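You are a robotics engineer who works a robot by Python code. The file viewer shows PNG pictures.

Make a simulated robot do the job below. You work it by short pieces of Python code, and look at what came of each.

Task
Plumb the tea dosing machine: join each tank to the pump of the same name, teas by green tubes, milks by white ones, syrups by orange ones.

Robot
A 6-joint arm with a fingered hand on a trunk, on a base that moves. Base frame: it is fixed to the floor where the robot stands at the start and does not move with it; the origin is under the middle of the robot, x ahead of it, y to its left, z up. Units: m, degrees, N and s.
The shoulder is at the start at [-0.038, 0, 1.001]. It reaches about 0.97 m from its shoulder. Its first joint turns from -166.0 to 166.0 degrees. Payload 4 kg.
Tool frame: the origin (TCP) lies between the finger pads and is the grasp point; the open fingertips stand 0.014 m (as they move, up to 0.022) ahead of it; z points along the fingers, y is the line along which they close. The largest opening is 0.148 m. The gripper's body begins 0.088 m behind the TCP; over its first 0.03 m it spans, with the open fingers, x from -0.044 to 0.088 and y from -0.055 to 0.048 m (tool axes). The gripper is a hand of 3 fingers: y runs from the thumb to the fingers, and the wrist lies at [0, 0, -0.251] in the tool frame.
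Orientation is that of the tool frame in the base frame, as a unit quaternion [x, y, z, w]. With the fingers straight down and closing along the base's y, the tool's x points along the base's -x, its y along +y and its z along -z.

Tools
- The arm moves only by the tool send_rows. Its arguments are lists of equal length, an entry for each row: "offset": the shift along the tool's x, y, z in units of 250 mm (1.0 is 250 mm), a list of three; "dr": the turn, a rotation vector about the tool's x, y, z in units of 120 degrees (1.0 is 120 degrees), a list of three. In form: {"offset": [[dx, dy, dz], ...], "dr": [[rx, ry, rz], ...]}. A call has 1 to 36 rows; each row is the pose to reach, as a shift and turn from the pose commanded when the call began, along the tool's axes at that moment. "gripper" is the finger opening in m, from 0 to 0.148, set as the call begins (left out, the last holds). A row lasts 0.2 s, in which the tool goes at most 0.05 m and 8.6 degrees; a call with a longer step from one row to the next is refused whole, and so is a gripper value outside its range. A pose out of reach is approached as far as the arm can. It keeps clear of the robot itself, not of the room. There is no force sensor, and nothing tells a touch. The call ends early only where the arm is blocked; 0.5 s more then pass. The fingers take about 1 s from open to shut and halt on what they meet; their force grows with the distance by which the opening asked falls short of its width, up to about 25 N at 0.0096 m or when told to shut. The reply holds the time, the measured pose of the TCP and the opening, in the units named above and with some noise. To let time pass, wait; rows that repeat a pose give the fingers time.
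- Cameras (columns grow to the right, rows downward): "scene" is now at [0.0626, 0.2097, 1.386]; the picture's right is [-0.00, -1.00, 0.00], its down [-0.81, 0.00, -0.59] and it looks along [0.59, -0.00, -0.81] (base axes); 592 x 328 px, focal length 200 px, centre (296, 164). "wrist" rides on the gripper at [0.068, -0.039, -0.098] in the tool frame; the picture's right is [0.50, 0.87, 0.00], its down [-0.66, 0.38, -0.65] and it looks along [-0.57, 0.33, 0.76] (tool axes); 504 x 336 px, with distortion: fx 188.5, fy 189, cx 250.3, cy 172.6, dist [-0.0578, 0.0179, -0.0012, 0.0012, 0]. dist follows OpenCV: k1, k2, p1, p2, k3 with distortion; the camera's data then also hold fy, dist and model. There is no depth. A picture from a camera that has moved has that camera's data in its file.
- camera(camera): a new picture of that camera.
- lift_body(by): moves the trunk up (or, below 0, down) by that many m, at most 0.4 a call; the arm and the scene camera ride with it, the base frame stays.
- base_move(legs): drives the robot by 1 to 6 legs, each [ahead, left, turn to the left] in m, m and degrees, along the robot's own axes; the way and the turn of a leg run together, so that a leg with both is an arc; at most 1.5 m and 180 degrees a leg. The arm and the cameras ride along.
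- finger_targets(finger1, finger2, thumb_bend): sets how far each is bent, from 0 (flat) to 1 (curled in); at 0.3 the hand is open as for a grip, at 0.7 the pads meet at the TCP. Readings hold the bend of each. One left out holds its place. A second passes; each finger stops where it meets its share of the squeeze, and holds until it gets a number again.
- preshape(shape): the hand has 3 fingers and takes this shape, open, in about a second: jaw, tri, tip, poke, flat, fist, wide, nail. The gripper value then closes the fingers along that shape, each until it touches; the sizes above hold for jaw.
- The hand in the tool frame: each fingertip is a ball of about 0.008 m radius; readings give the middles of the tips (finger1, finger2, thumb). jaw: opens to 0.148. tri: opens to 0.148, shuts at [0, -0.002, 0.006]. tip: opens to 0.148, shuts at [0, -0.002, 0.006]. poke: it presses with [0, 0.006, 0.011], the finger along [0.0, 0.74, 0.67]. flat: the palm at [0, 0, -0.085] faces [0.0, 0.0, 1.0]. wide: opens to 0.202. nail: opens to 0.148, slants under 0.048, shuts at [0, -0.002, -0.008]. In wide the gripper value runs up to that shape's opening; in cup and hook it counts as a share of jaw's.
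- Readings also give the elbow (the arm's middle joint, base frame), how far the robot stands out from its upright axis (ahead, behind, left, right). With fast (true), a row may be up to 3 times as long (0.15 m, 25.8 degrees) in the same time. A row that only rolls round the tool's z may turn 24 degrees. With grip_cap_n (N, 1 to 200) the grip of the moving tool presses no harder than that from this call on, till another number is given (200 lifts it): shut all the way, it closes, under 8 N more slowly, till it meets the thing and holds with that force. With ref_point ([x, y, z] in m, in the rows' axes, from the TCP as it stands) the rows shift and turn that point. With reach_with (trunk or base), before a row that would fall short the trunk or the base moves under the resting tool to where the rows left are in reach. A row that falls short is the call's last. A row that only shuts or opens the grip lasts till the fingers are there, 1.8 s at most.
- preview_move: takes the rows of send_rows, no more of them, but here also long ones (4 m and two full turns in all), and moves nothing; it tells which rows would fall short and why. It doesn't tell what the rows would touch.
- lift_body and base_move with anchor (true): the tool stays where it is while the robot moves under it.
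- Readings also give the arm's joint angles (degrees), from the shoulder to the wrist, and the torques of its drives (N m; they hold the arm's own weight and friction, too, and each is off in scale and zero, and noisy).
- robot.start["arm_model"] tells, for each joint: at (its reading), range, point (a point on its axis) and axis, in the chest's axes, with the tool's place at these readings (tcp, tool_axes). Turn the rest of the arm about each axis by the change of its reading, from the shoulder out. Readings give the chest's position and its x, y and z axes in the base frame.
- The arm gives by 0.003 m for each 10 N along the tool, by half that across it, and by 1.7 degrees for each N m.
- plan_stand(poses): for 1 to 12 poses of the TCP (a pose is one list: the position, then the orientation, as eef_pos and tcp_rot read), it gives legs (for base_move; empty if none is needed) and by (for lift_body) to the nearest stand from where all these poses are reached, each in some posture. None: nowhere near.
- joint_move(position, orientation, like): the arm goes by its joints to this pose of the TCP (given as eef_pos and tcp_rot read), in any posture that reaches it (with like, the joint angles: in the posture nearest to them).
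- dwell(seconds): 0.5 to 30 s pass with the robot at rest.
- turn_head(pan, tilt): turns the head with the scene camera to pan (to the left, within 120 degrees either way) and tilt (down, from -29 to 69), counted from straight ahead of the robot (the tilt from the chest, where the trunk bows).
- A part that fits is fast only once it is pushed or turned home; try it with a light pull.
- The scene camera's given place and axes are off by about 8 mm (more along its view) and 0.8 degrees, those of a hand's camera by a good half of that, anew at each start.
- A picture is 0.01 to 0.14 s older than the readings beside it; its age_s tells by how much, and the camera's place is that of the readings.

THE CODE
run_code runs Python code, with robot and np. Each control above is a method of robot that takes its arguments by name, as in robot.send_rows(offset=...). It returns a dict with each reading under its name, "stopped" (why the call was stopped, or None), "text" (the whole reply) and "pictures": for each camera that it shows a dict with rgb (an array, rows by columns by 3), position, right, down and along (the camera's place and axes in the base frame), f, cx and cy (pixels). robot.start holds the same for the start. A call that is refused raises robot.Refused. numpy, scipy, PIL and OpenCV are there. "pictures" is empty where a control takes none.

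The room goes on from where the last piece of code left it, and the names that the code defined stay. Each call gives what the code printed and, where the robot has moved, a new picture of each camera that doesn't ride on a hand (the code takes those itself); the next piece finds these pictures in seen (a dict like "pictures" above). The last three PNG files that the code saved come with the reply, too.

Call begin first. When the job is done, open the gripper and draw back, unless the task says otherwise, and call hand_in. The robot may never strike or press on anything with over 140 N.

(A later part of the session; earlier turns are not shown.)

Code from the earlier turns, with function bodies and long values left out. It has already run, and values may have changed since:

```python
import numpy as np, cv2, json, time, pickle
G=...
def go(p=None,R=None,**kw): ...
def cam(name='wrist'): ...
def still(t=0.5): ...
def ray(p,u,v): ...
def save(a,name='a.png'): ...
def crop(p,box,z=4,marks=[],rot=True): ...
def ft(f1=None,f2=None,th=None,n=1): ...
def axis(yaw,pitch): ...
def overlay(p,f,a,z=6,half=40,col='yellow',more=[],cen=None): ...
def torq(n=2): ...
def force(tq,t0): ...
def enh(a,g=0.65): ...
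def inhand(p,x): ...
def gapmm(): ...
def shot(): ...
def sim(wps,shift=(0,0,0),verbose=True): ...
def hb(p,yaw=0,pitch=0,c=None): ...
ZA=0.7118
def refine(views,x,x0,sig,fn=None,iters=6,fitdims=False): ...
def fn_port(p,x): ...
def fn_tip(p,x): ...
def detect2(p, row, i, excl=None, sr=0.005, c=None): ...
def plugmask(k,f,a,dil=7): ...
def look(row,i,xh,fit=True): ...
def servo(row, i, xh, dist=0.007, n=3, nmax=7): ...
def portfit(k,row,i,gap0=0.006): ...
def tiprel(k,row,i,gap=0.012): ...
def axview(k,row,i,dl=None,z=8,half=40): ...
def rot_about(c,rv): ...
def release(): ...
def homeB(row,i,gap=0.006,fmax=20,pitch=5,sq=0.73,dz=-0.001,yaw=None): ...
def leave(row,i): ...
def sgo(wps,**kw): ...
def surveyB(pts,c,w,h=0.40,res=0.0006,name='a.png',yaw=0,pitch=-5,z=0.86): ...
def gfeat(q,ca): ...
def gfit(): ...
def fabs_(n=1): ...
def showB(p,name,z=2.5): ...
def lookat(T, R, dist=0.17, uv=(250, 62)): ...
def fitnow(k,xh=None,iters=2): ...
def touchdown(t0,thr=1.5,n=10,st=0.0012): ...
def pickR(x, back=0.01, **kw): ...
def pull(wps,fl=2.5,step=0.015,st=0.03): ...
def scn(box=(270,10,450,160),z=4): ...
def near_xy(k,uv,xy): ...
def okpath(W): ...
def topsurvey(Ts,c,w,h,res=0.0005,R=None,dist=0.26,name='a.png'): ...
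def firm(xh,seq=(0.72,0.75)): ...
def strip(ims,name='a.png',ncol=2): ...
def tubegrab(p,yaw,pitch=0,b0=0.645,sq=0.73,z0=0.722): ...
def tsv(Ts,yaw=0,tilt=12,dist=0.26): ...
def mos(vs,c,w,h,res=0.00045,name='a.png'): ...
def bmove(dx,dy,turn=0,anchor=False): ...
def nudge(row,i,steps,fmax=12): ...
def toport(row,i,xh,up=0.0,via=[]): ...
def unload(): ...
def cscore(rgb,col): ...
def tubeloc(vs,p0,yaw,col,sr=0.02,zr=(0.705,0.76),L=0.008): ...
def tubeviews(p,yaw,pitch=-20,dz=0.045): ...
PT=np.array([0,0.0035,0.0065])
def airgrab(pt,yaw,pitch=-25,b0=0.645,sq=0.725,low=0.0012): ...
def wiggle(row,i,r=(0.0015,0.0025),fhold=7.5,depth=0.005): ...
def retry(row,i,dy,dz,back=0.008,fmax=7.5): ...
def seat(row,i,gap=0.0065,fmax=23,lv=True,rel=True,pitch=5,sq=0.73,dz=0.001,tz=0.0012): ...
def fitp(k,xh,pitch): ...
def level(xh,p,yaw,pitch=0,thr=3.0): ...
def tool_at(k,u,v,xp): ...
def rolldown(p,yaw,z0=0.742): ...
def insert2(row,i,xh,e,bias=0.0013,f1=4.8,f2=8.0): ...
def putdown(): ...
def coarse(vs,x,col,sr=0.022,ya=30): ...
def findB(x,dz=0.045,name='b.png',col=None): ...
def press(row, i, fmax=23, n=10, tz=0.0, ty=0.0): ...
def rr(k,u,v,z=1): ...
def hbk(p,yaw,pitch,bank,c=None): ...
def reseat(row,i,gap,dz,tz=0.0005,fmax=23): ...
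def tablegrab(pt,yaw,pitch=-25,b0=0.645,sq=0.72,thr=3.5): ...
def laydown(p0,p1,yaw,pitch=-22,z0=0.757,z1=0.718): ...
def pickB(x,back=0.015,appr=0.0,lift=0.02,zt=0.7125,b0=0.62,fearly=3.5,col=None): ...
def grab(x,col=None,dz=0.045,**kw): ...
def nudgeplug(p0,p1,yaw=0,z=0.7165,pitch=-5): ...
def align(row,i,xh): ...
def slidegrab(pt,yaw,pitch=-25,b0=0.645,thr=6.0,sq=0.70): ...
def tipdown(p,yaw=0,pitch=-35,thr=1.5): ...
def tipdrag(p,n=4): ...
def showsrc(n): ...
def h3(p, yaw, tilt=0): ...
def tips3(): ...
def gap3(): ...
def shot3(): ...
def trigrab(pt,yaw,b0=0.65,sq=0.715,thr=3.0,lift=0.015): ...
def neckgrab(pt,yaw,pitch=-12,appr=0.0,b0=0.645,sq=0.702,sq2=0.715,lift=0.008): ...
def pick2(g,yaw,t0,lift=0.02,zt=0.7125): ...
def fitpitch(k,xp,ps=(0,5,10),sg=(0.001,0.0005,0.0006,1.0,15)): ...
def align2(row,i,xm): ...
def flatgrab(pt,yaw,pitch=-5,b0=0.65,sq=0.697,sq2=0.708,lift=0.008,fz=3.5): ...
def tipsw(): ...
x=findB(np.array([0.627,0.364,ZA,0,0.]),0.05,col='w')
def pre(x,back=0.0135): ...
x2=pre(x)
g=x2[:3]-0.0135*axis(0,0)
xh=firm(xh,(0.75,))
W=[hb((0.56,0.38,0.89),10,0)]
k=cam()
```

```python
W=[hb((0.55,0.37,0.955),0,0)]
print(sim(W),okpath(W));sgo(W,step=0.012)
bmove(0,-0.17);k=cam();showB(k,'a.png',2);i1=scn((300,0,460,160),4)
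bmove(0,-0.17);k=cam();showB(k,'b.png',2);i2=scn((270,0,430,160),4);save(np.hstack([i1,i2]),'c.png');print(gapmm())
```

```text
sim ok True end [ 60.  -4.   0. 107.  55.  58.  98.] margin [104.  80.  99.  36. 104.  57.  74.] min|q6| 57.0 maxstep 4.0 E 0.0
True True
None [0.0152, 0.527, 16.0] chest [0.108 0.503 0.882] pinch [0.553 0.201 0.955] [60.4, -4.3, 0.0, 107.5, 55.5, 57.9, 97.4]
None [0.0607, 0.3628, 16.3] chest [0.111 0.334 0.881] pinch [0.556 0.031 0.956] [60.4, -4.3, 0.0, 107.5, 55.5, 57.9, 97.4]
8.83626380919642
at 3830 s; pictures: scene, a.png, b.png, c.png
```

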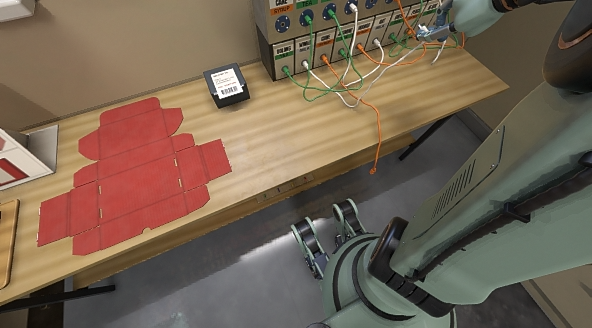

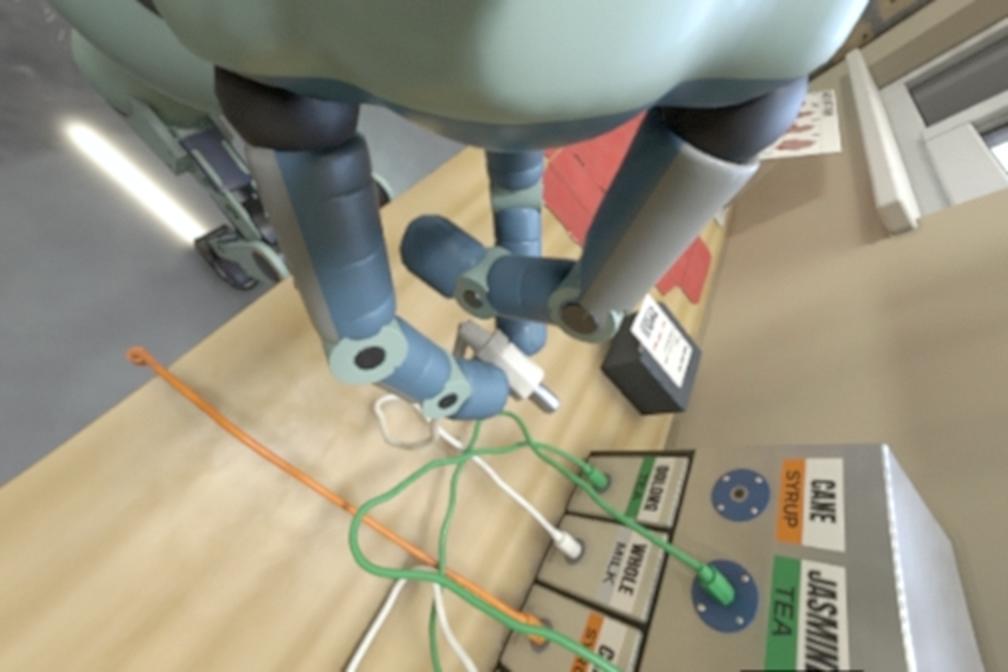

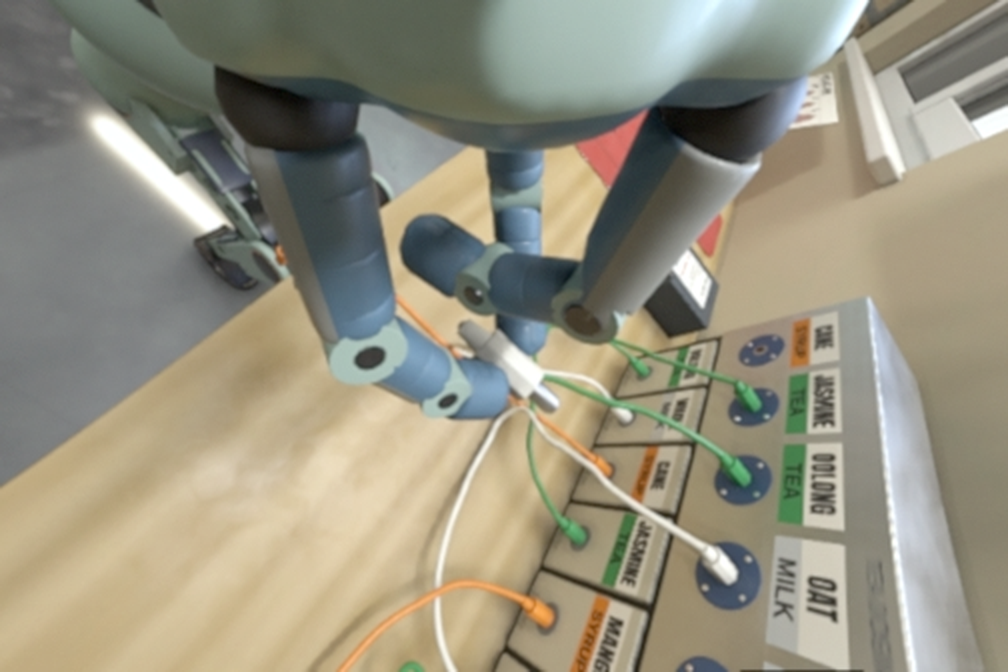

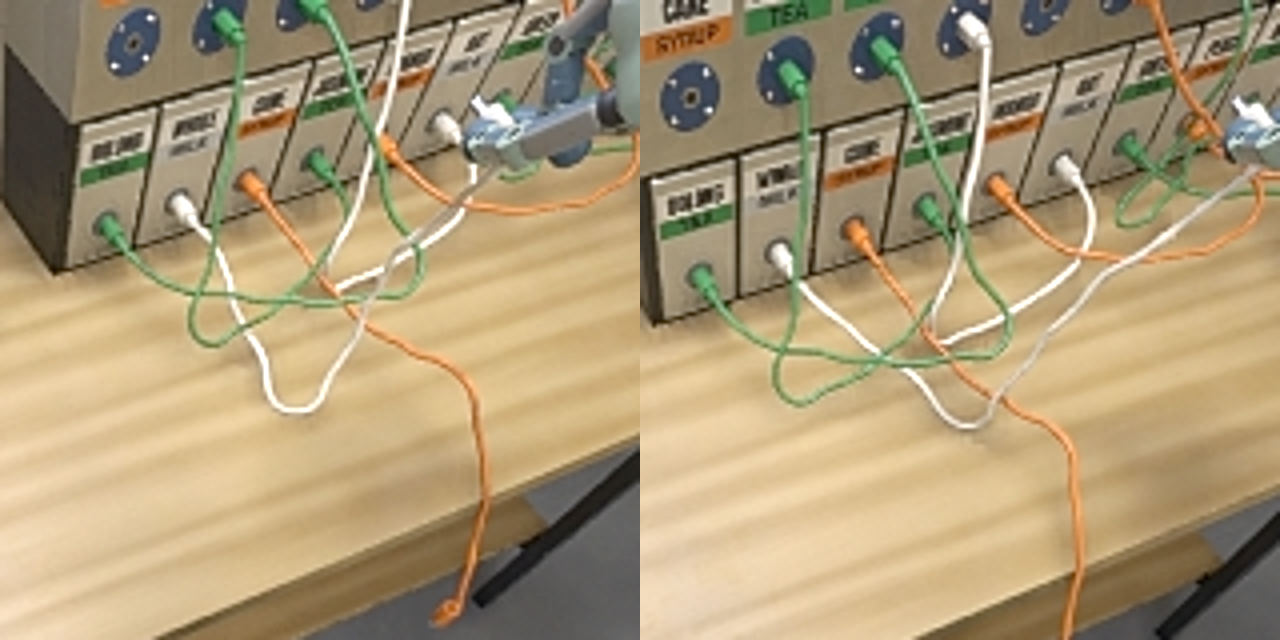

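```python
W=[hb((0.65,-0.005,0.925),0,0),hb((0.745,-0.008,0.912),0,0)];print(sim(W),okpath(W));sgo(W,step=0.012);still()
k=cam();xp=np.array([0.0171,0.0012,0.0033,1.8,1]);xa=fitpitch(k,xp);xb,_=fitnow(k,xp);print(xb,G.fit['cost'],gapmm())
save(np.hstack([enh(overlay(k,*inhand(k,x_),7,40)) for x_ in (xa,xb)]));showB(k,'b.png',2);save(scn((270,0,430,160),5),'c.png')
```

```text
sim ok True end [ 43.  20.   0.  77.  47.  49. 117.] margin [104.  80.  99.  40. 108.  57.  55.] min|q6| 49.0 maxstep 4.0 E 0.0
True True
pitchfit [16.9  1.1  4.5] [2.4 2.8] [1.35, 1.34, 1.33] [np.float64(2.8), np.float64(2.9), np.float64(2.8)]
[ 1.70316095e-02  4.81630679e-04  5.01928030e-03 -5.78284104e+00
  1.65195558e+01] 1.2542679211050676 8.83626380919642
at 3838 s; pictures: scene, a.png, b.png, c.png
```

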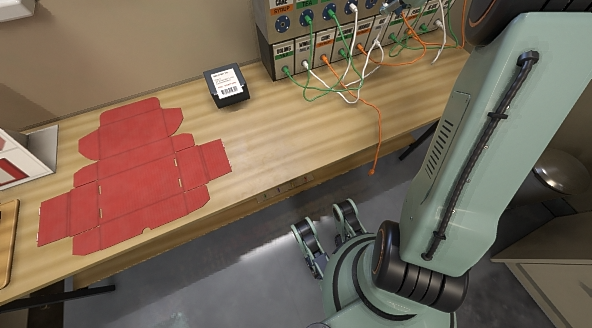

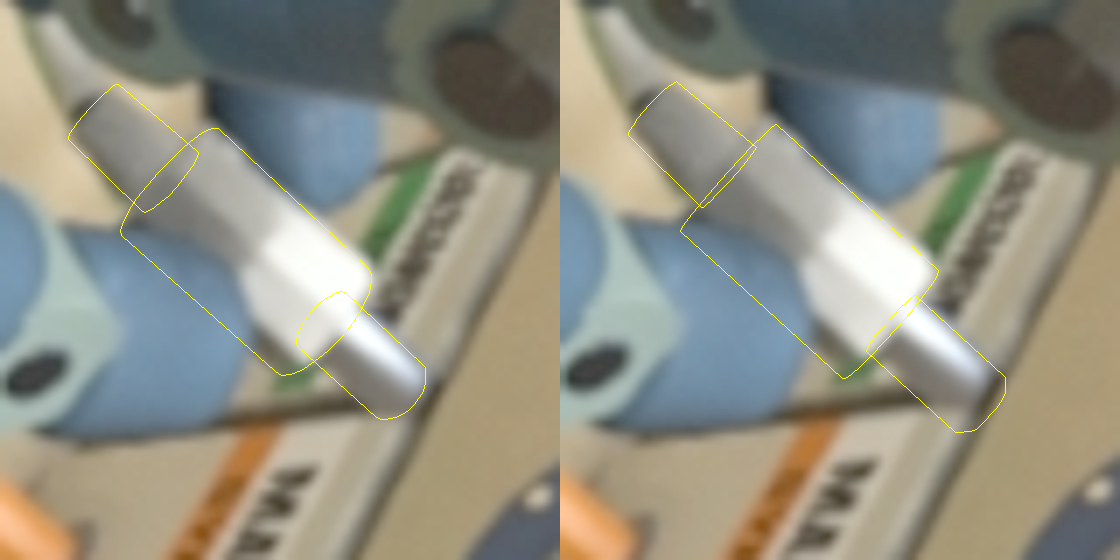

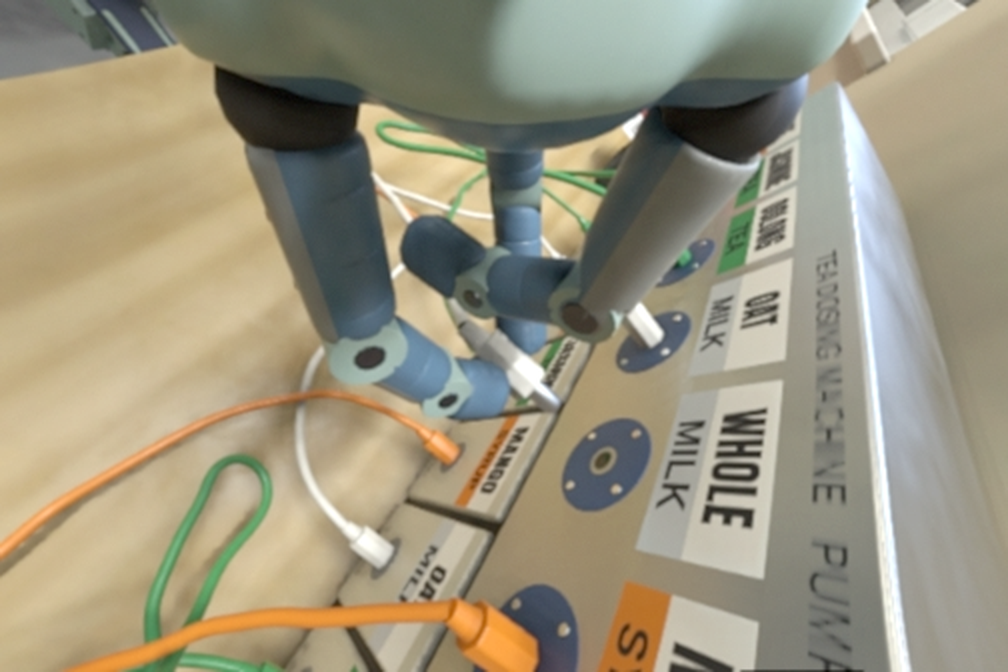

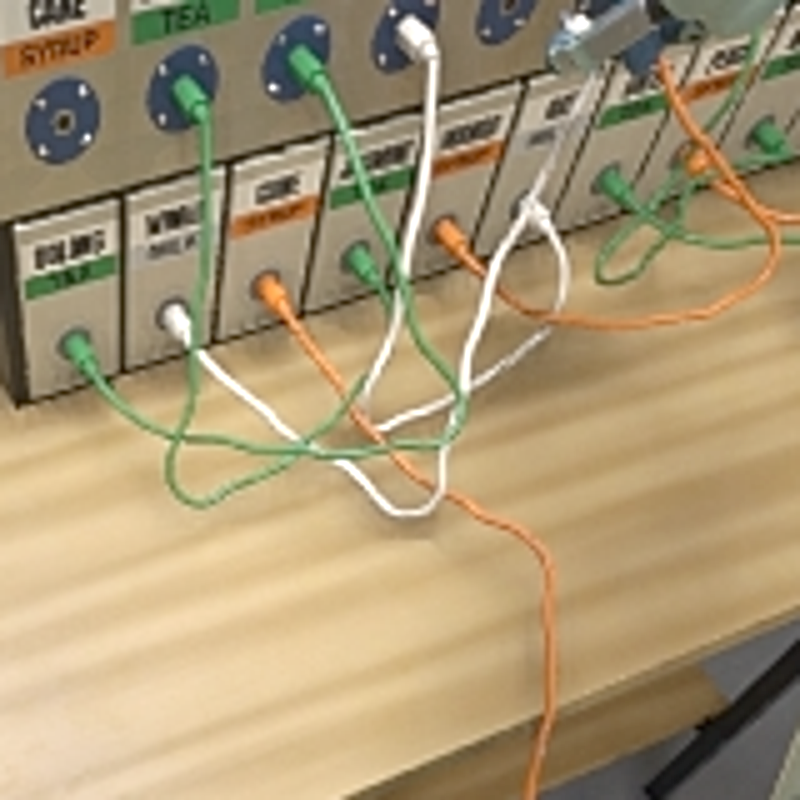

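```python
go(G.cp+[0.008,0.004,0],step=0.008);still();k=cam()
xc=fitpitch(k,np.array([0.0170,0.0012,0.0038,2.0,3]),ps=(1,4),sg=(0.001,0.0005,0.0006,0.5,15))
save(enh(overlay(k,*inhand(k,xc),7,40)))
xh,e=align2('P',5,xc)
```

```text
pitchfit [16.7  1.2  4.6] [1.7 3.1] [1.22, 1.25] [np.float64(3.1), np.float64(3.7)]
 hand [16.7  1.2  4.6] [1.7 3.1] port ([1.3, 0.0], 0.9, 1.0) tip-port [-21.   -3.   -0.7] axis [ 0.7 -0.1] gap 8.8
 hand [16.7  1.2  4.6] [1.7 3.1] port ([-0.1, -0.1], 0.9, 0.93) tip-port [-11.3  -2.   -1.2] axis [ 0.7 -0. ] gap 8.8
 hand [16.7  1.2  4.6] [1.7 3.1] port ([-0.3, 0.9], 0.89, 0.89) tip-port [-7.4  0.8 -1.7] axis [ 0.8 -0. ] gap 8.8
 hand [16.7  1.2  4.6] [1.7 3.1] port ([0.7, -0.3], 0.88, 0.87) tip-port [-7.5 -0.5  0.8] axis [ 0.7 -0. ] gap 8.8
at 3844 s; pictures: scene, a.png, c.png
```

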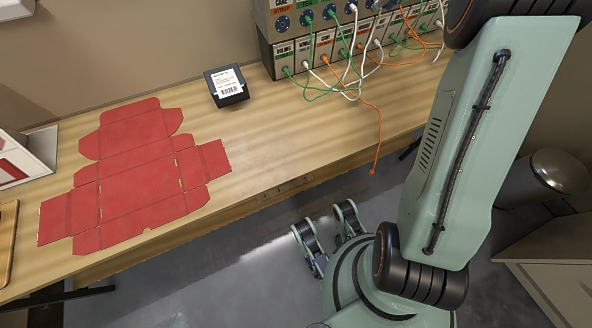

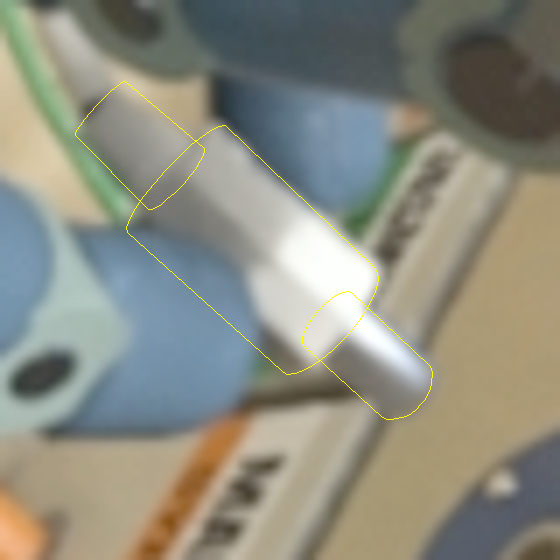

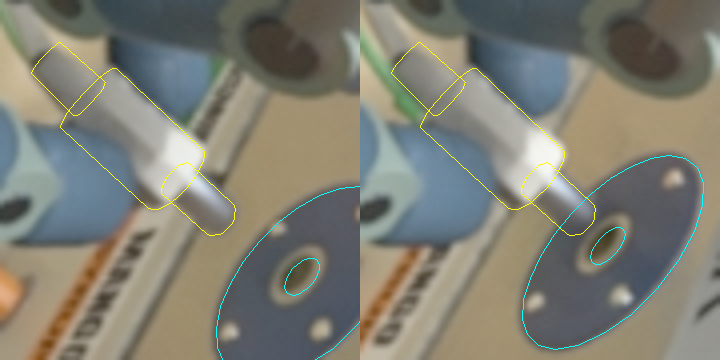

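```python
go(G.cp+[0,0,-0.0009])
d=insert2('P',5,xh,e,bias=0.0004,f2=7.0)
```

```text
-4.0:[-0.1, 0.1, -0.2] -2.5:[0.2, 0.1, 0.1] -1.0:[-0.4, -0.1, 0.3] 0.5:[-0.2, 0.0, 0.4] 2.0:[-0.8, -0.0, -0.6] 3.5:[-0.9, 0.5, -0.6] 5.0:[-2.5, 0.3, -1.3] 6.5:[-3.0, 0.4, -1.0] 8.0:[-4.2, -0.0, -1.4] 9.5:[-4.2, 0.3, -1.3] 11.0:[-5.0, 0.7, -1.2]
stage1 tips [-20.4  -1.2  -1.8] front est -5.3 gap 8.7 
12.5:[-7.2, 0.2, -0.2]
stage2 tips [-19.8  -0.7  -2.5] gap 8.4
at 3853 s; pictures: scene, a.png
```

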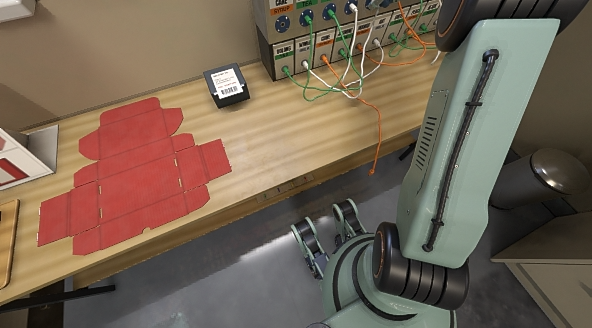

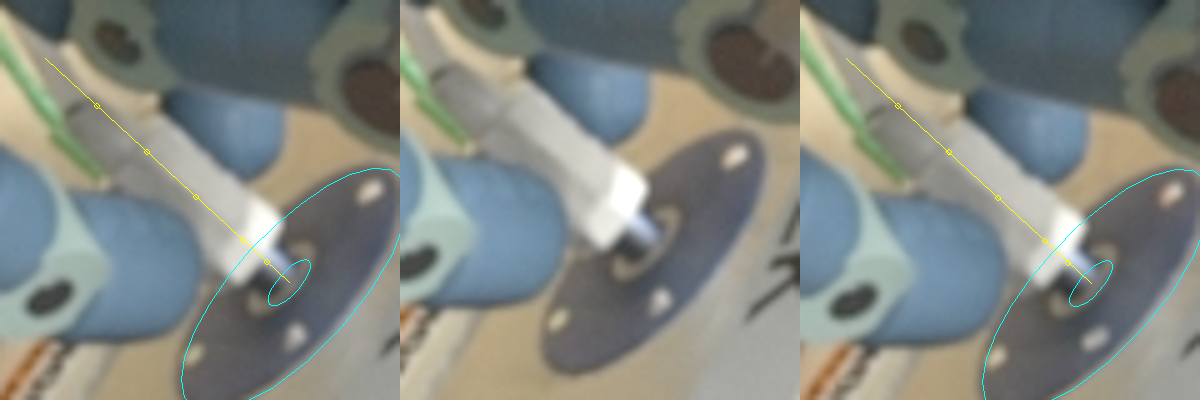

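```python
nudge('P',5,[(1.0,0,0.6),(0.8,0,0)],fmax=8.0)
seat('P',5,0.0055,dz=-0.0012,tz=0.0005)
```

```text
(1.0, 0, 0.6) [-7.5  0.4 -0.5] [-18.4  -1.7  -0.1] 8.4
(0.8, 0, 0) [-8.9  1.1 -0.4] [-17.9  -1.4  -0.2] 8.7
closed [-39.2  -1.3   1.5] gap 2.8 [-3.2  0.3 -0.8]
-5@-37.6 -7@-38.6 -9@-36.7 -11@-37.0 -13@-35.0 -10@-33.6 -10@-31.4 -13@-31.7 -14@-31.5 -16@-30.8 -17@-29.8 -20@-29.9 -20@-30.5 -22@-28.3 -21@-28.0 | last [-21.2  -2.   -0.8] [-28.   -2.6   0.8] gap 3.0
at 3878 s; pictures: scene, a.png, b.png
```

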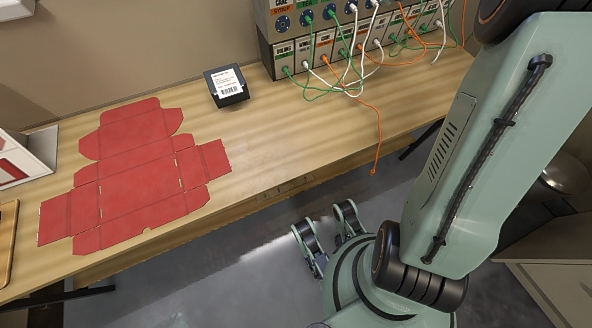

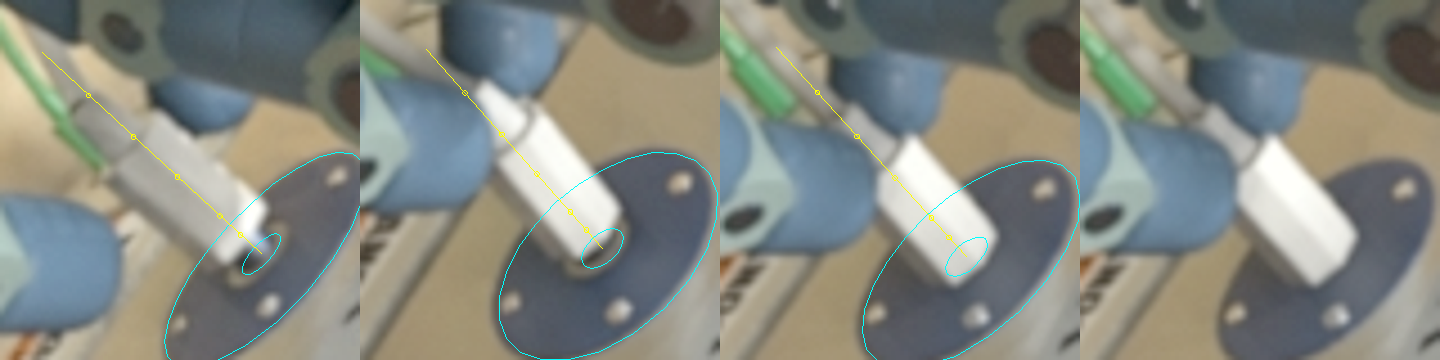

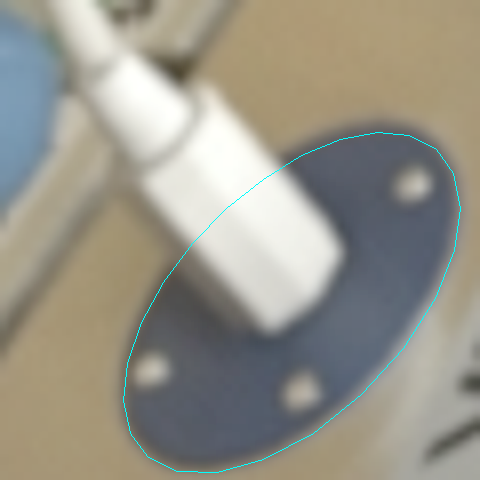

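```python
W=[hb((0.62,-0.01,0.97),0,0)];print(sim(W),okpath(W));sgo(W);still()
save(scn((260,0,440,190),5.2),'c.png')
bmove(-0.12,0.08)
W=[hb((0.42,0.09,0.88),0,-20)];print(sim(W),okpath(W));sgo(W)
vs=tubeviews((0.44,0.13,0.73),0,-15,dz=0.05)
for X in (0.49,0.47,0.45,0.42,0.41):
    tubeloc(vs,(X,0.125),8,'o',0.04,(0.66,0.78),L=0.005)
showB(vs[1],'b.png',2)
```

```text
sim ok True end [ 56.   6.   0.  92.  52.  58. 106.] margin [108.  90.  99.  55. 112.  57.  59.] min|q6| 49.0 maxstep 2.0 E 0.0
True True
None [-0.0738, 0.4055, 16.3] chest [-0.01   0.411  0.881] pinch [0.5   0.063 0.969] [56.3, 5.9, 0.0, 91.1, 51.5, 58.3, 106.2]
sim ok True end [ 53.   4.   0. 101.  32.  57. 115.] margin [108.  88.  99.  46. 112.  57.  57.] min|q6| 57.0 maxstep 3.0 E 0.0
True True
tube 0.79 [0.4917 0.1126 0.7489] (-12, 0)
tube 0.78 [0.4706 0.121  0.7356] (-12, 20)
tube 0.79 [0.4497 0.127  0.7244] (-12, 20)
tube 0.4 [0.4192 0.1304 0.7139] (28, -20)
tube 0.0 [0.4108 0.1191 0.7384] (28, 20)
at 3889 s; pictures: scene, c.png, a.png, b.png
```

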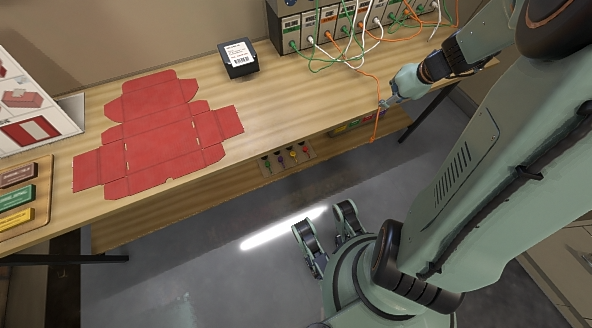

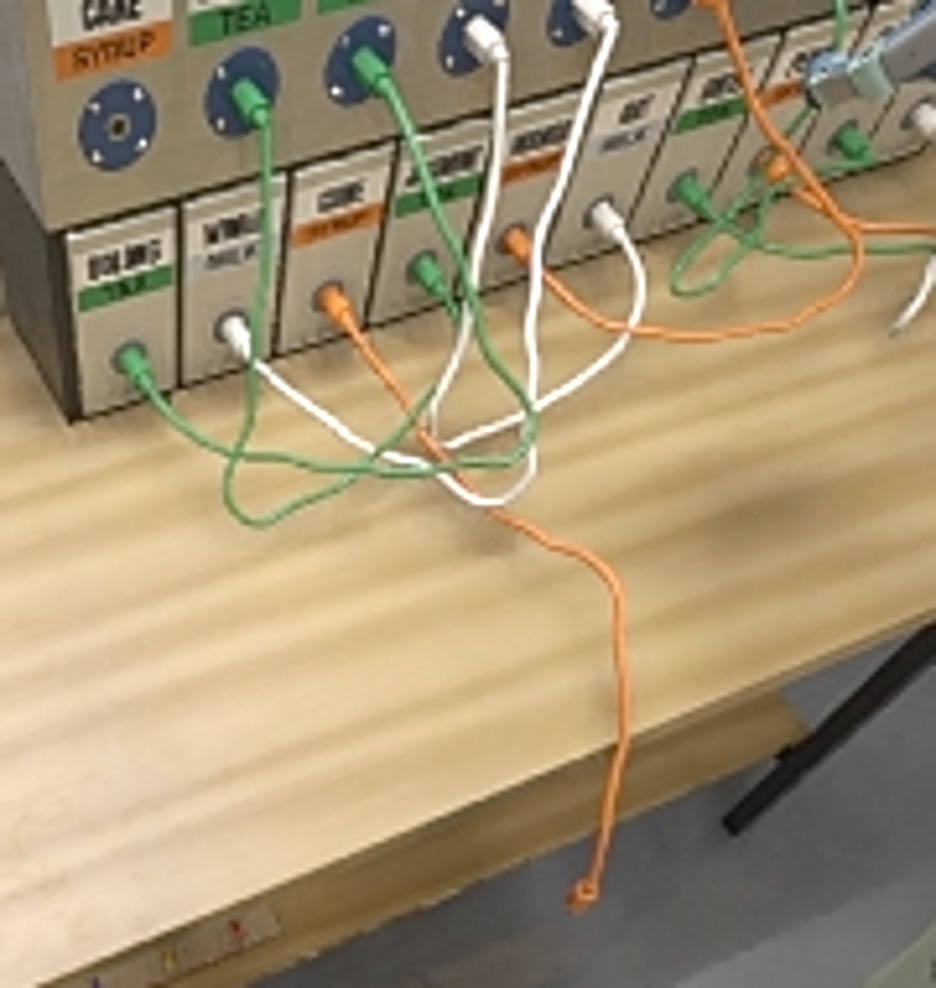

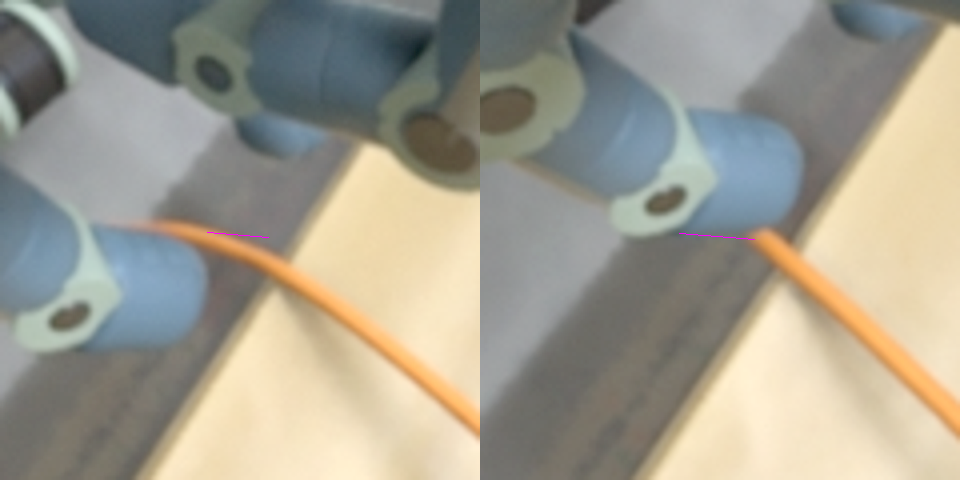

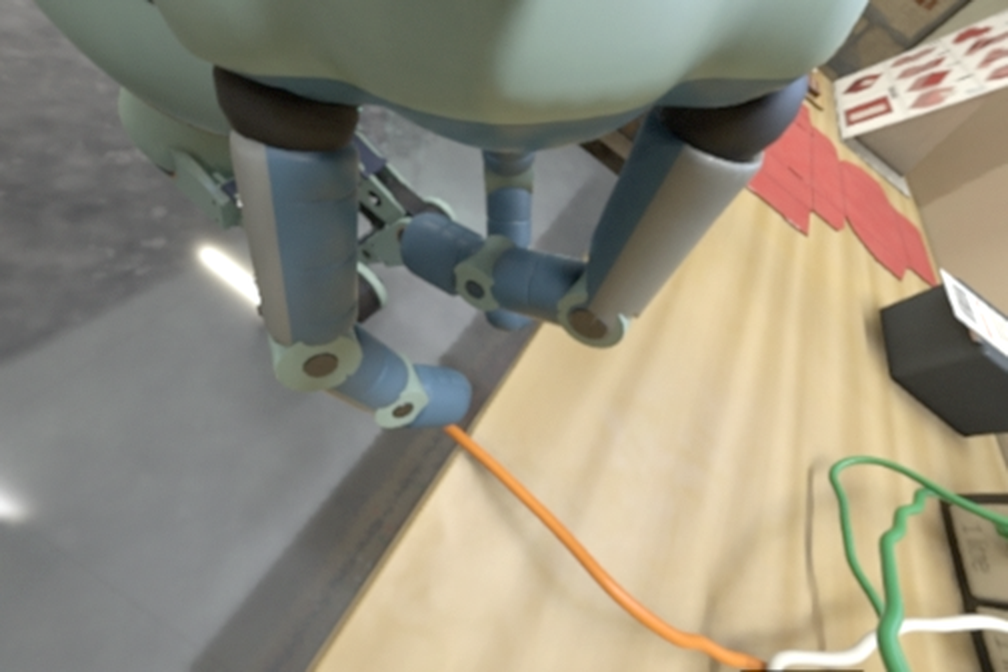

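```python
W=[hb((0.41,0.11,0.84),0,-28,PT),hb((0.42,0.11,0.84),85,-36,PT),hb((0.44,0.12,0.81),163,-38,PT)]
W2=[hb((0.46,0.124,0.725),163,-38,PT),hb((0.47,0.15,0.85),163,-38,PT),hb((0.53,0.22,0.84),85,-35,PT),hb((0.55,0.22,0.718),80,-30,PT)]
print(sim(W+W2));sgo(W[:2]);sgo(W[2:]);still()
vs=[]
for p_ in ((0.475,0.15,0.785),(0.465,0.105,0.775)):
    sgo([hb(p_,163,-38,PT)]);still();vs.append(cam())
for X in (0.49,0.475,0.445,0.46):
    tubeloc(vs,(X,0.122),-15,'o',0.03,(0.70,0.77),L=0.005)
showB(vs[1],'b.png',2)
```

```text
sim ok True end [27. 27.  0. 85. 19. 59. 65.] margin [116.  88.  99.  25. 114.  43.  50.] min|q6| 37.0 maxstep 9.0 E 0.0001
True
tube 0.2 [0.4861 0.1075 0.7238] (-35, 20)
tube 0.83 [0.4746 0.1206 0.7378] (-15, 20)
tube 0.89 [0.4468 0.1288 0.7224] (-25, 20)
tube 0.89 [0.4605 0.1239 0.7301] (-35, -20)
at 3900 s; pictures: scene, a.png, b.png
```

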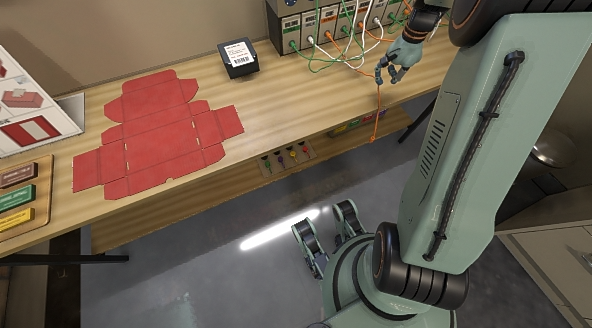

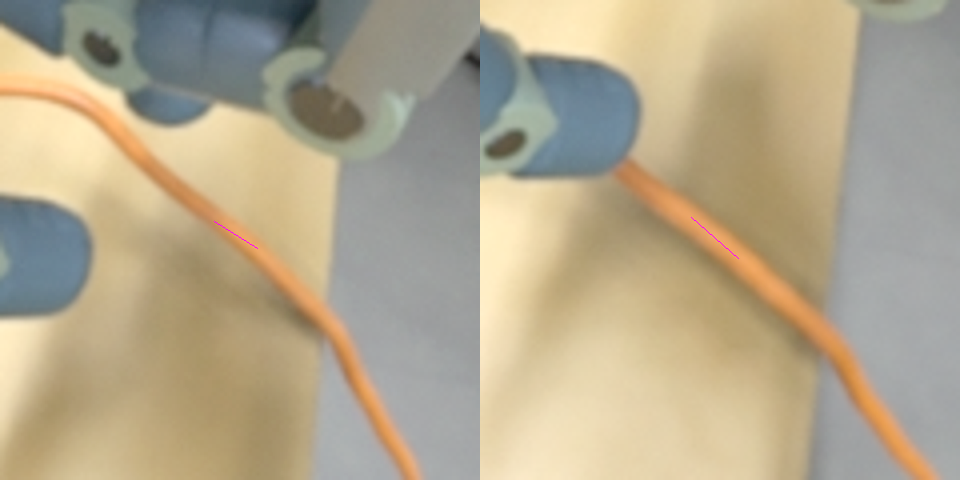

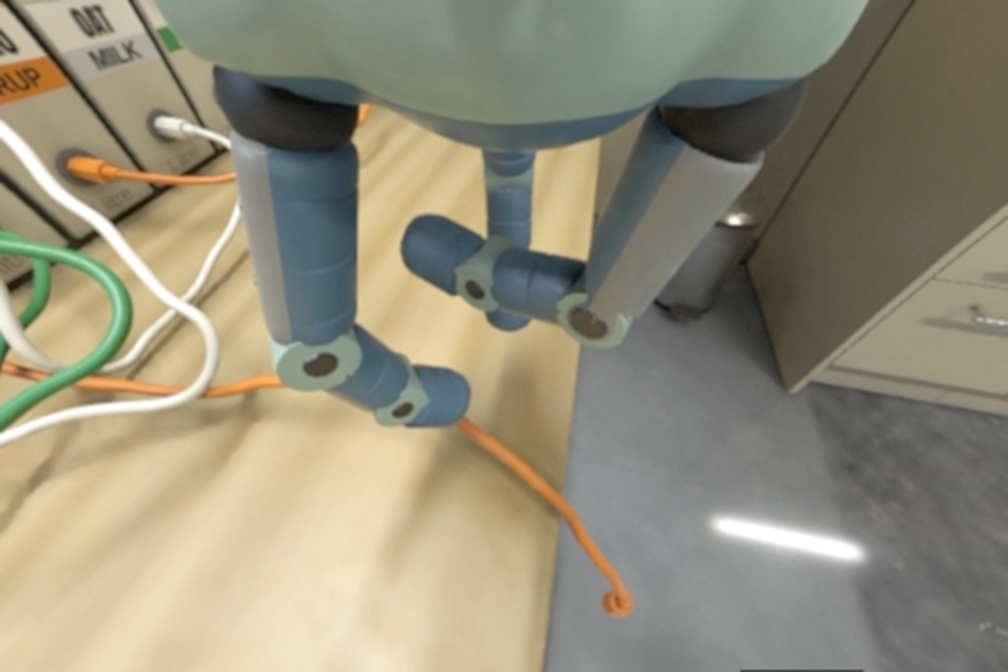

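```python
airgrab((0.449,0.128,0.7235),162,pitch=-38,sq=0.72,low=0.0015)
```

```text
[-0.  -0.1 -0.5] r [ 9.5  9.7 28.4] z [  6.3   5.6 -38.9] gap 1.7 mid [0.  3.6 6. ] bend [0.69, 0.69, 1.0] [0.4509 0.1303 0.7227]
gap 1.7
at 3909 s; pictures: scene, b.png
```

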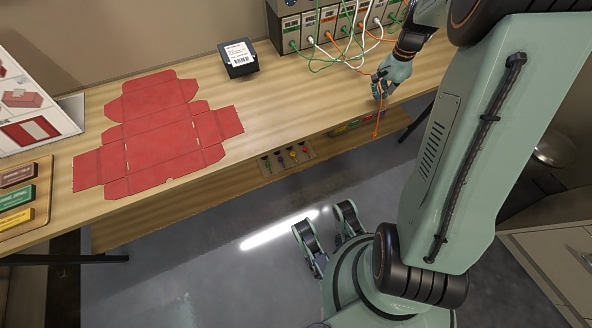

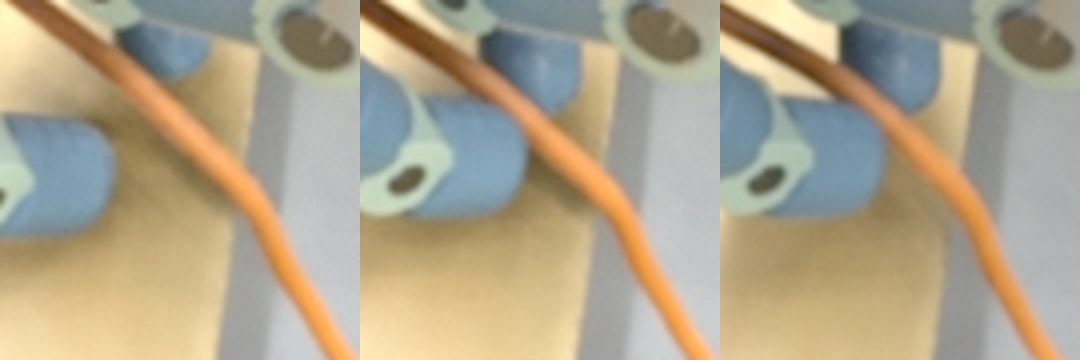

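```python
t0=torq(2);ims=[]
for p_ in ((0.458,0.14,0.80),(0.478,0.16,0.855)):
    sgo([hb(p_,160,-38,PT)],step=0.008);still(0.8);print(force(torq(2),t0).round(1),gapmm());ims.append(scn((330,20,440,150),5))
save(np.hstack(ims),'b.png');k=cam();showB(k,'a.png',2)
```

```text
[-0.4  0.3  0.4] 1.731892172015936
[-0.5 -0.2 -0.6] 1.731892172015936
at 3920 s; pictures: scene, b.png, a.png
```

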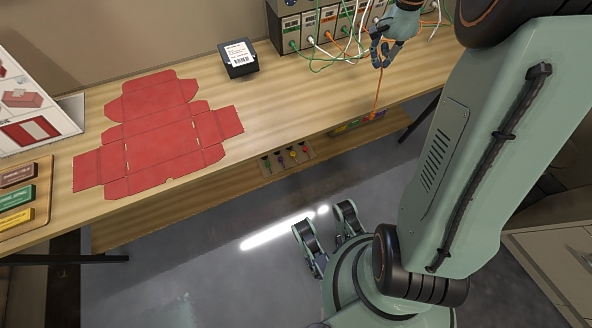

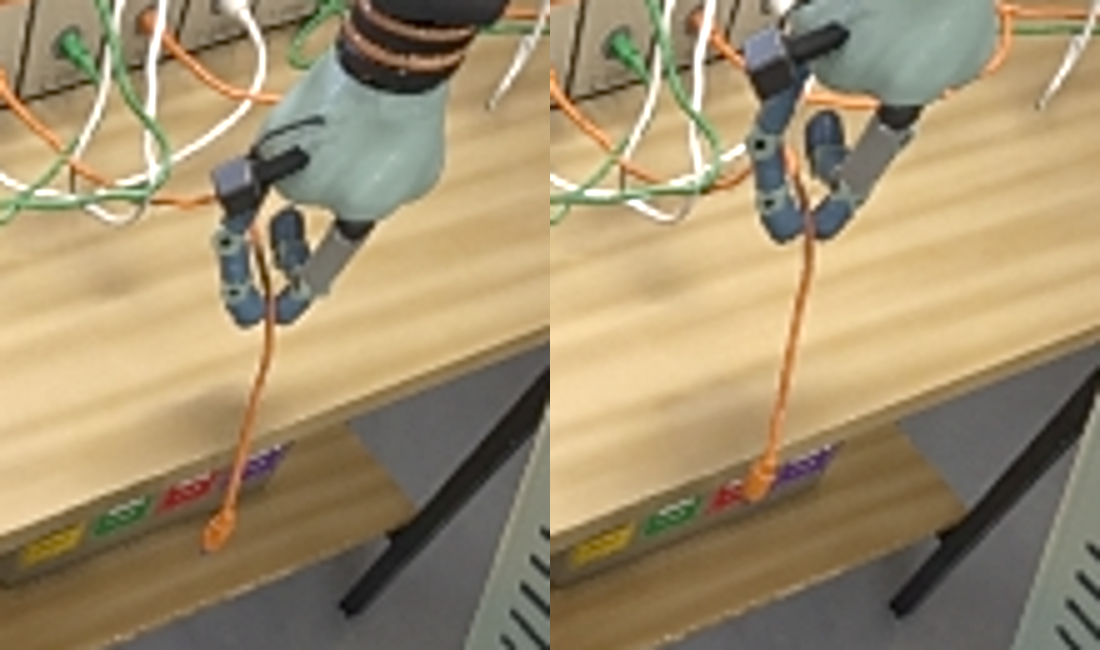

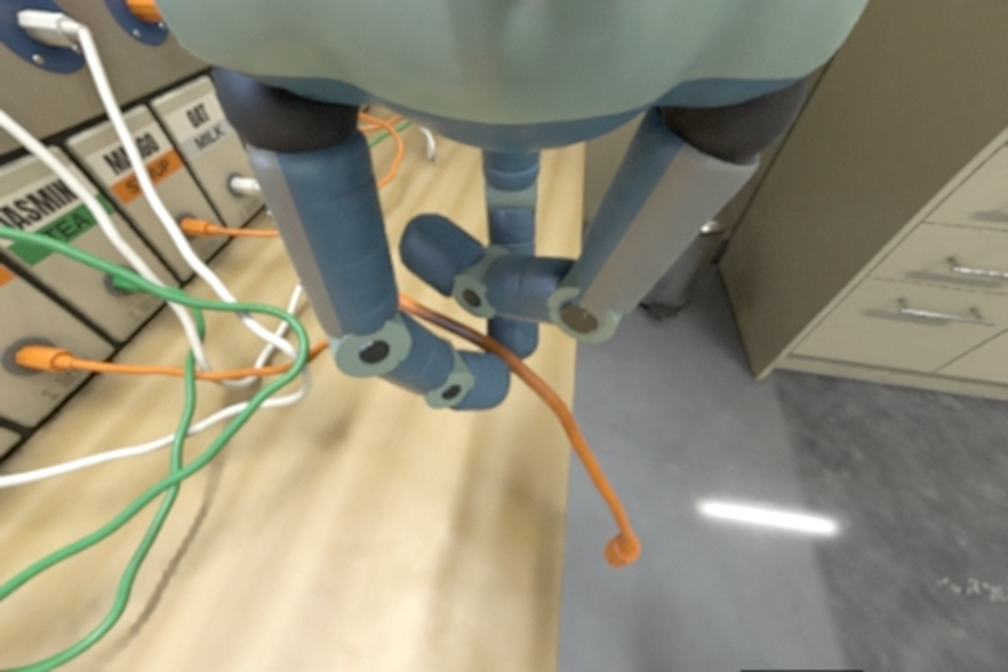

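```python
ks=cam('scene')
def tri2(ka,ua,kb,ub):
    o1_,d1=ray(ka,*ua);o2_,d2=ray(kb,*ub)
    A=np.c_[d1,-d2];s=np.linalg.lstsq(A,o2_-o1_,rcond=None)[0];a=o1_+d1*s[0];b=o2_+d2*s[1]
    return (a+b)/2,np.linalg.norm(a-b)
print(tri2(k,(503-622/2,335-552/2),ks,(330+(760-550)/5,20+482/5)))
```

```text
(array([0.39679643, 0.19072466, 0.71049325]), np.float64(0.003869080543935082))
at 3920 s; pictures: none, as the robot has not moved
```

```python
ims=[]
for p_,yw_ in (((0.495,0.17,0.89),155),((0.52,0.21,0.885),115),((0.535,0.24,0.875),85)):
    sgo([hb(p_,yw_,-38,PT)],step=0.008);still(0.8);print(force(torq(2),t0).round(1),gapmm());ims.append(scn((300,0,430,140),3.6))
save(np.hstack(ims),'b.png');k=cam();showB(k,'a.png',2);ks=cam('scene')
```

```text
[-0.3 -0.4 -1.9] 1.731892172015936
[-0.7 -0.8 -2.3] 1.731892172015936
[-0.4 -2.1 -2.7] 1.731892172015936
at 3930 s; pictures: scene, b.png, a.png
```

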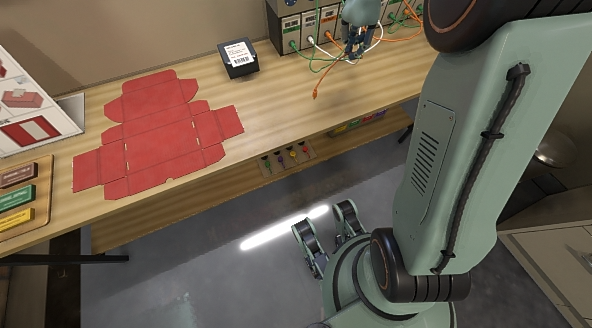

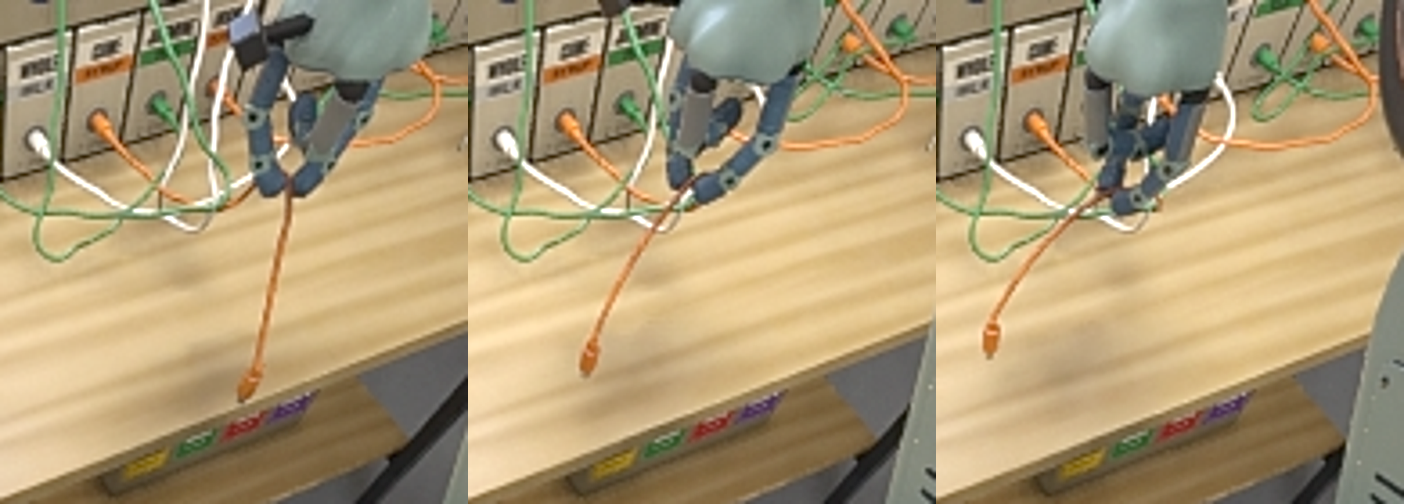

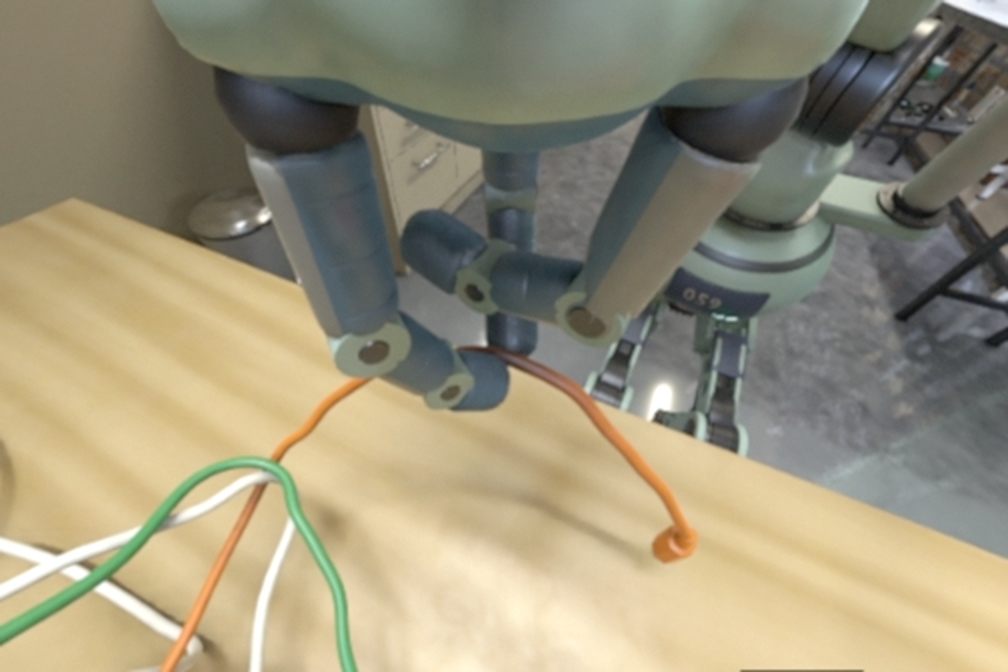

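```python
print(tri2(k,(503-672/2,335-545/2),ks,(300+(991-936)/3.6,338/3.6)))
sgo([hb((0.548,0.235,0.855),68,-36,PT)],step=0.008);still(1.0)
k=cam();ks=cam('scene');showB(k,'a.png',2);save(enh(crop(ks,(280,20,400,130),7,rot=False),0.8),'b.png');print(gapmm())
```

```text
(array([0.52864149, 0.34597008, 0.7533903 ]), np.float64(0.007829659461374395))
1.731892172015936
at 3933 s; pictures: scene, a.png, b.png
```

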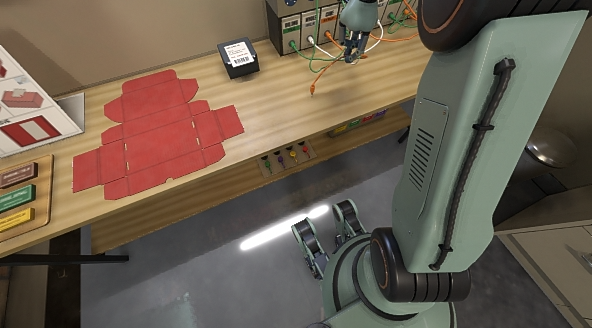

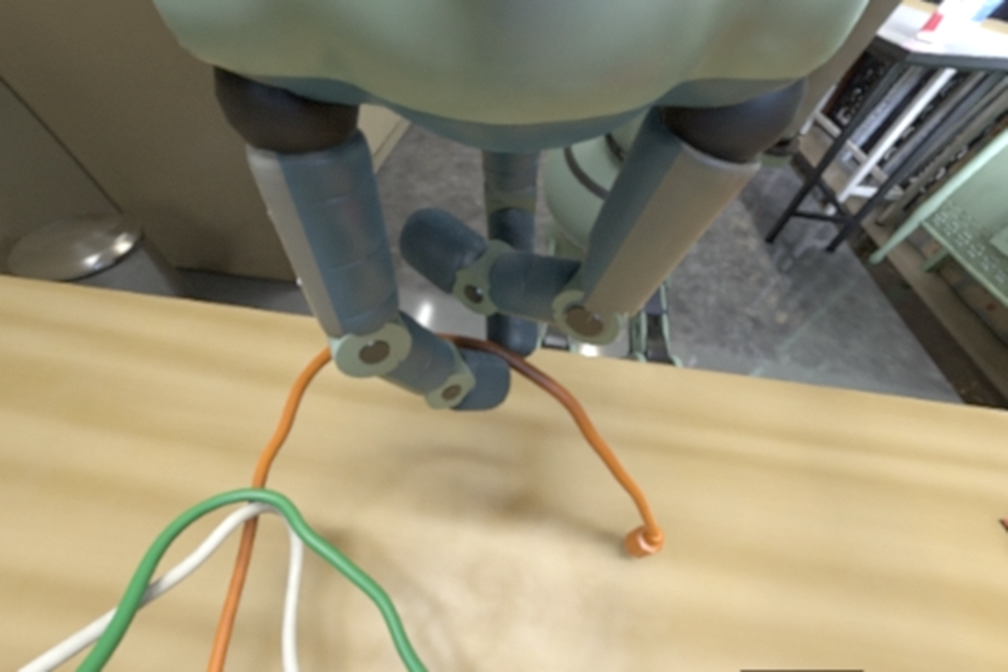

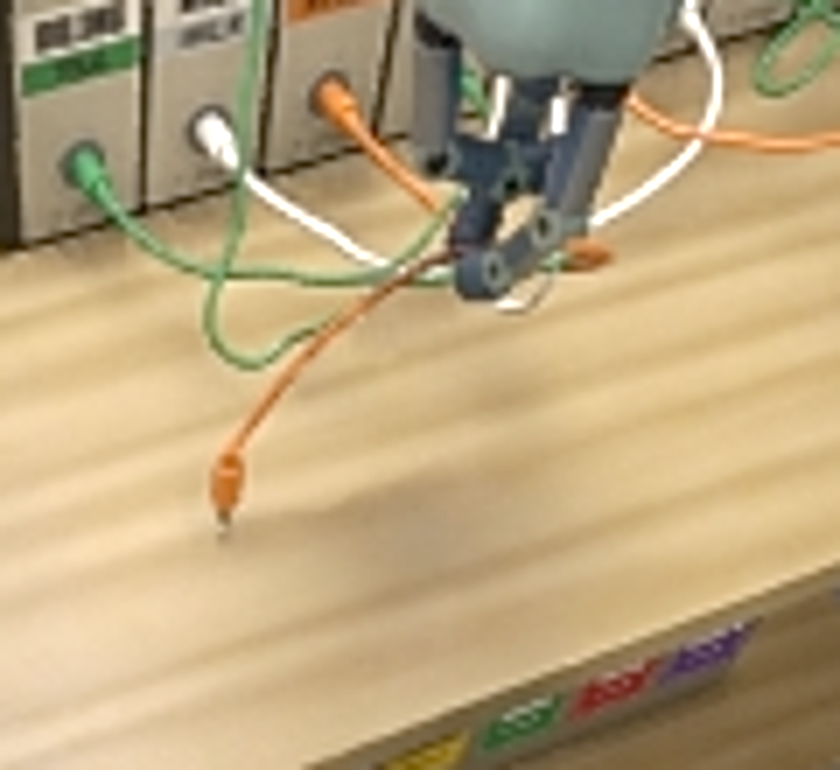

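```python
ims=[]
def two():
    k=cam();ks=cam('scene');a=enh(crop(k,(90,20,270,170),2.6));b=enh(crop(ks,(290,45,370,115),5.57,rot=False),0.8)
    h=min(a.shape[0],b.shape[0]);return np.hstack([a[:h],b[:h]])
for p_,yw_ in (((0.558,0.24,0.852),62),((0.556,0.238,0.835),62),((0.545,0.222,0.815),68),((0.535,0.205,0.795),75)):
    sgo([hb(p_,yw_,-36,PT)],step=0.006);still(0.6);ims.append(two())
print(gapmm());save(np.vstack([np.hstack(ims[:2]),np.hstack(ims[2:])]))
```

```text
1.731892172015936
at 3942 s; pictures: scene, a.png
```

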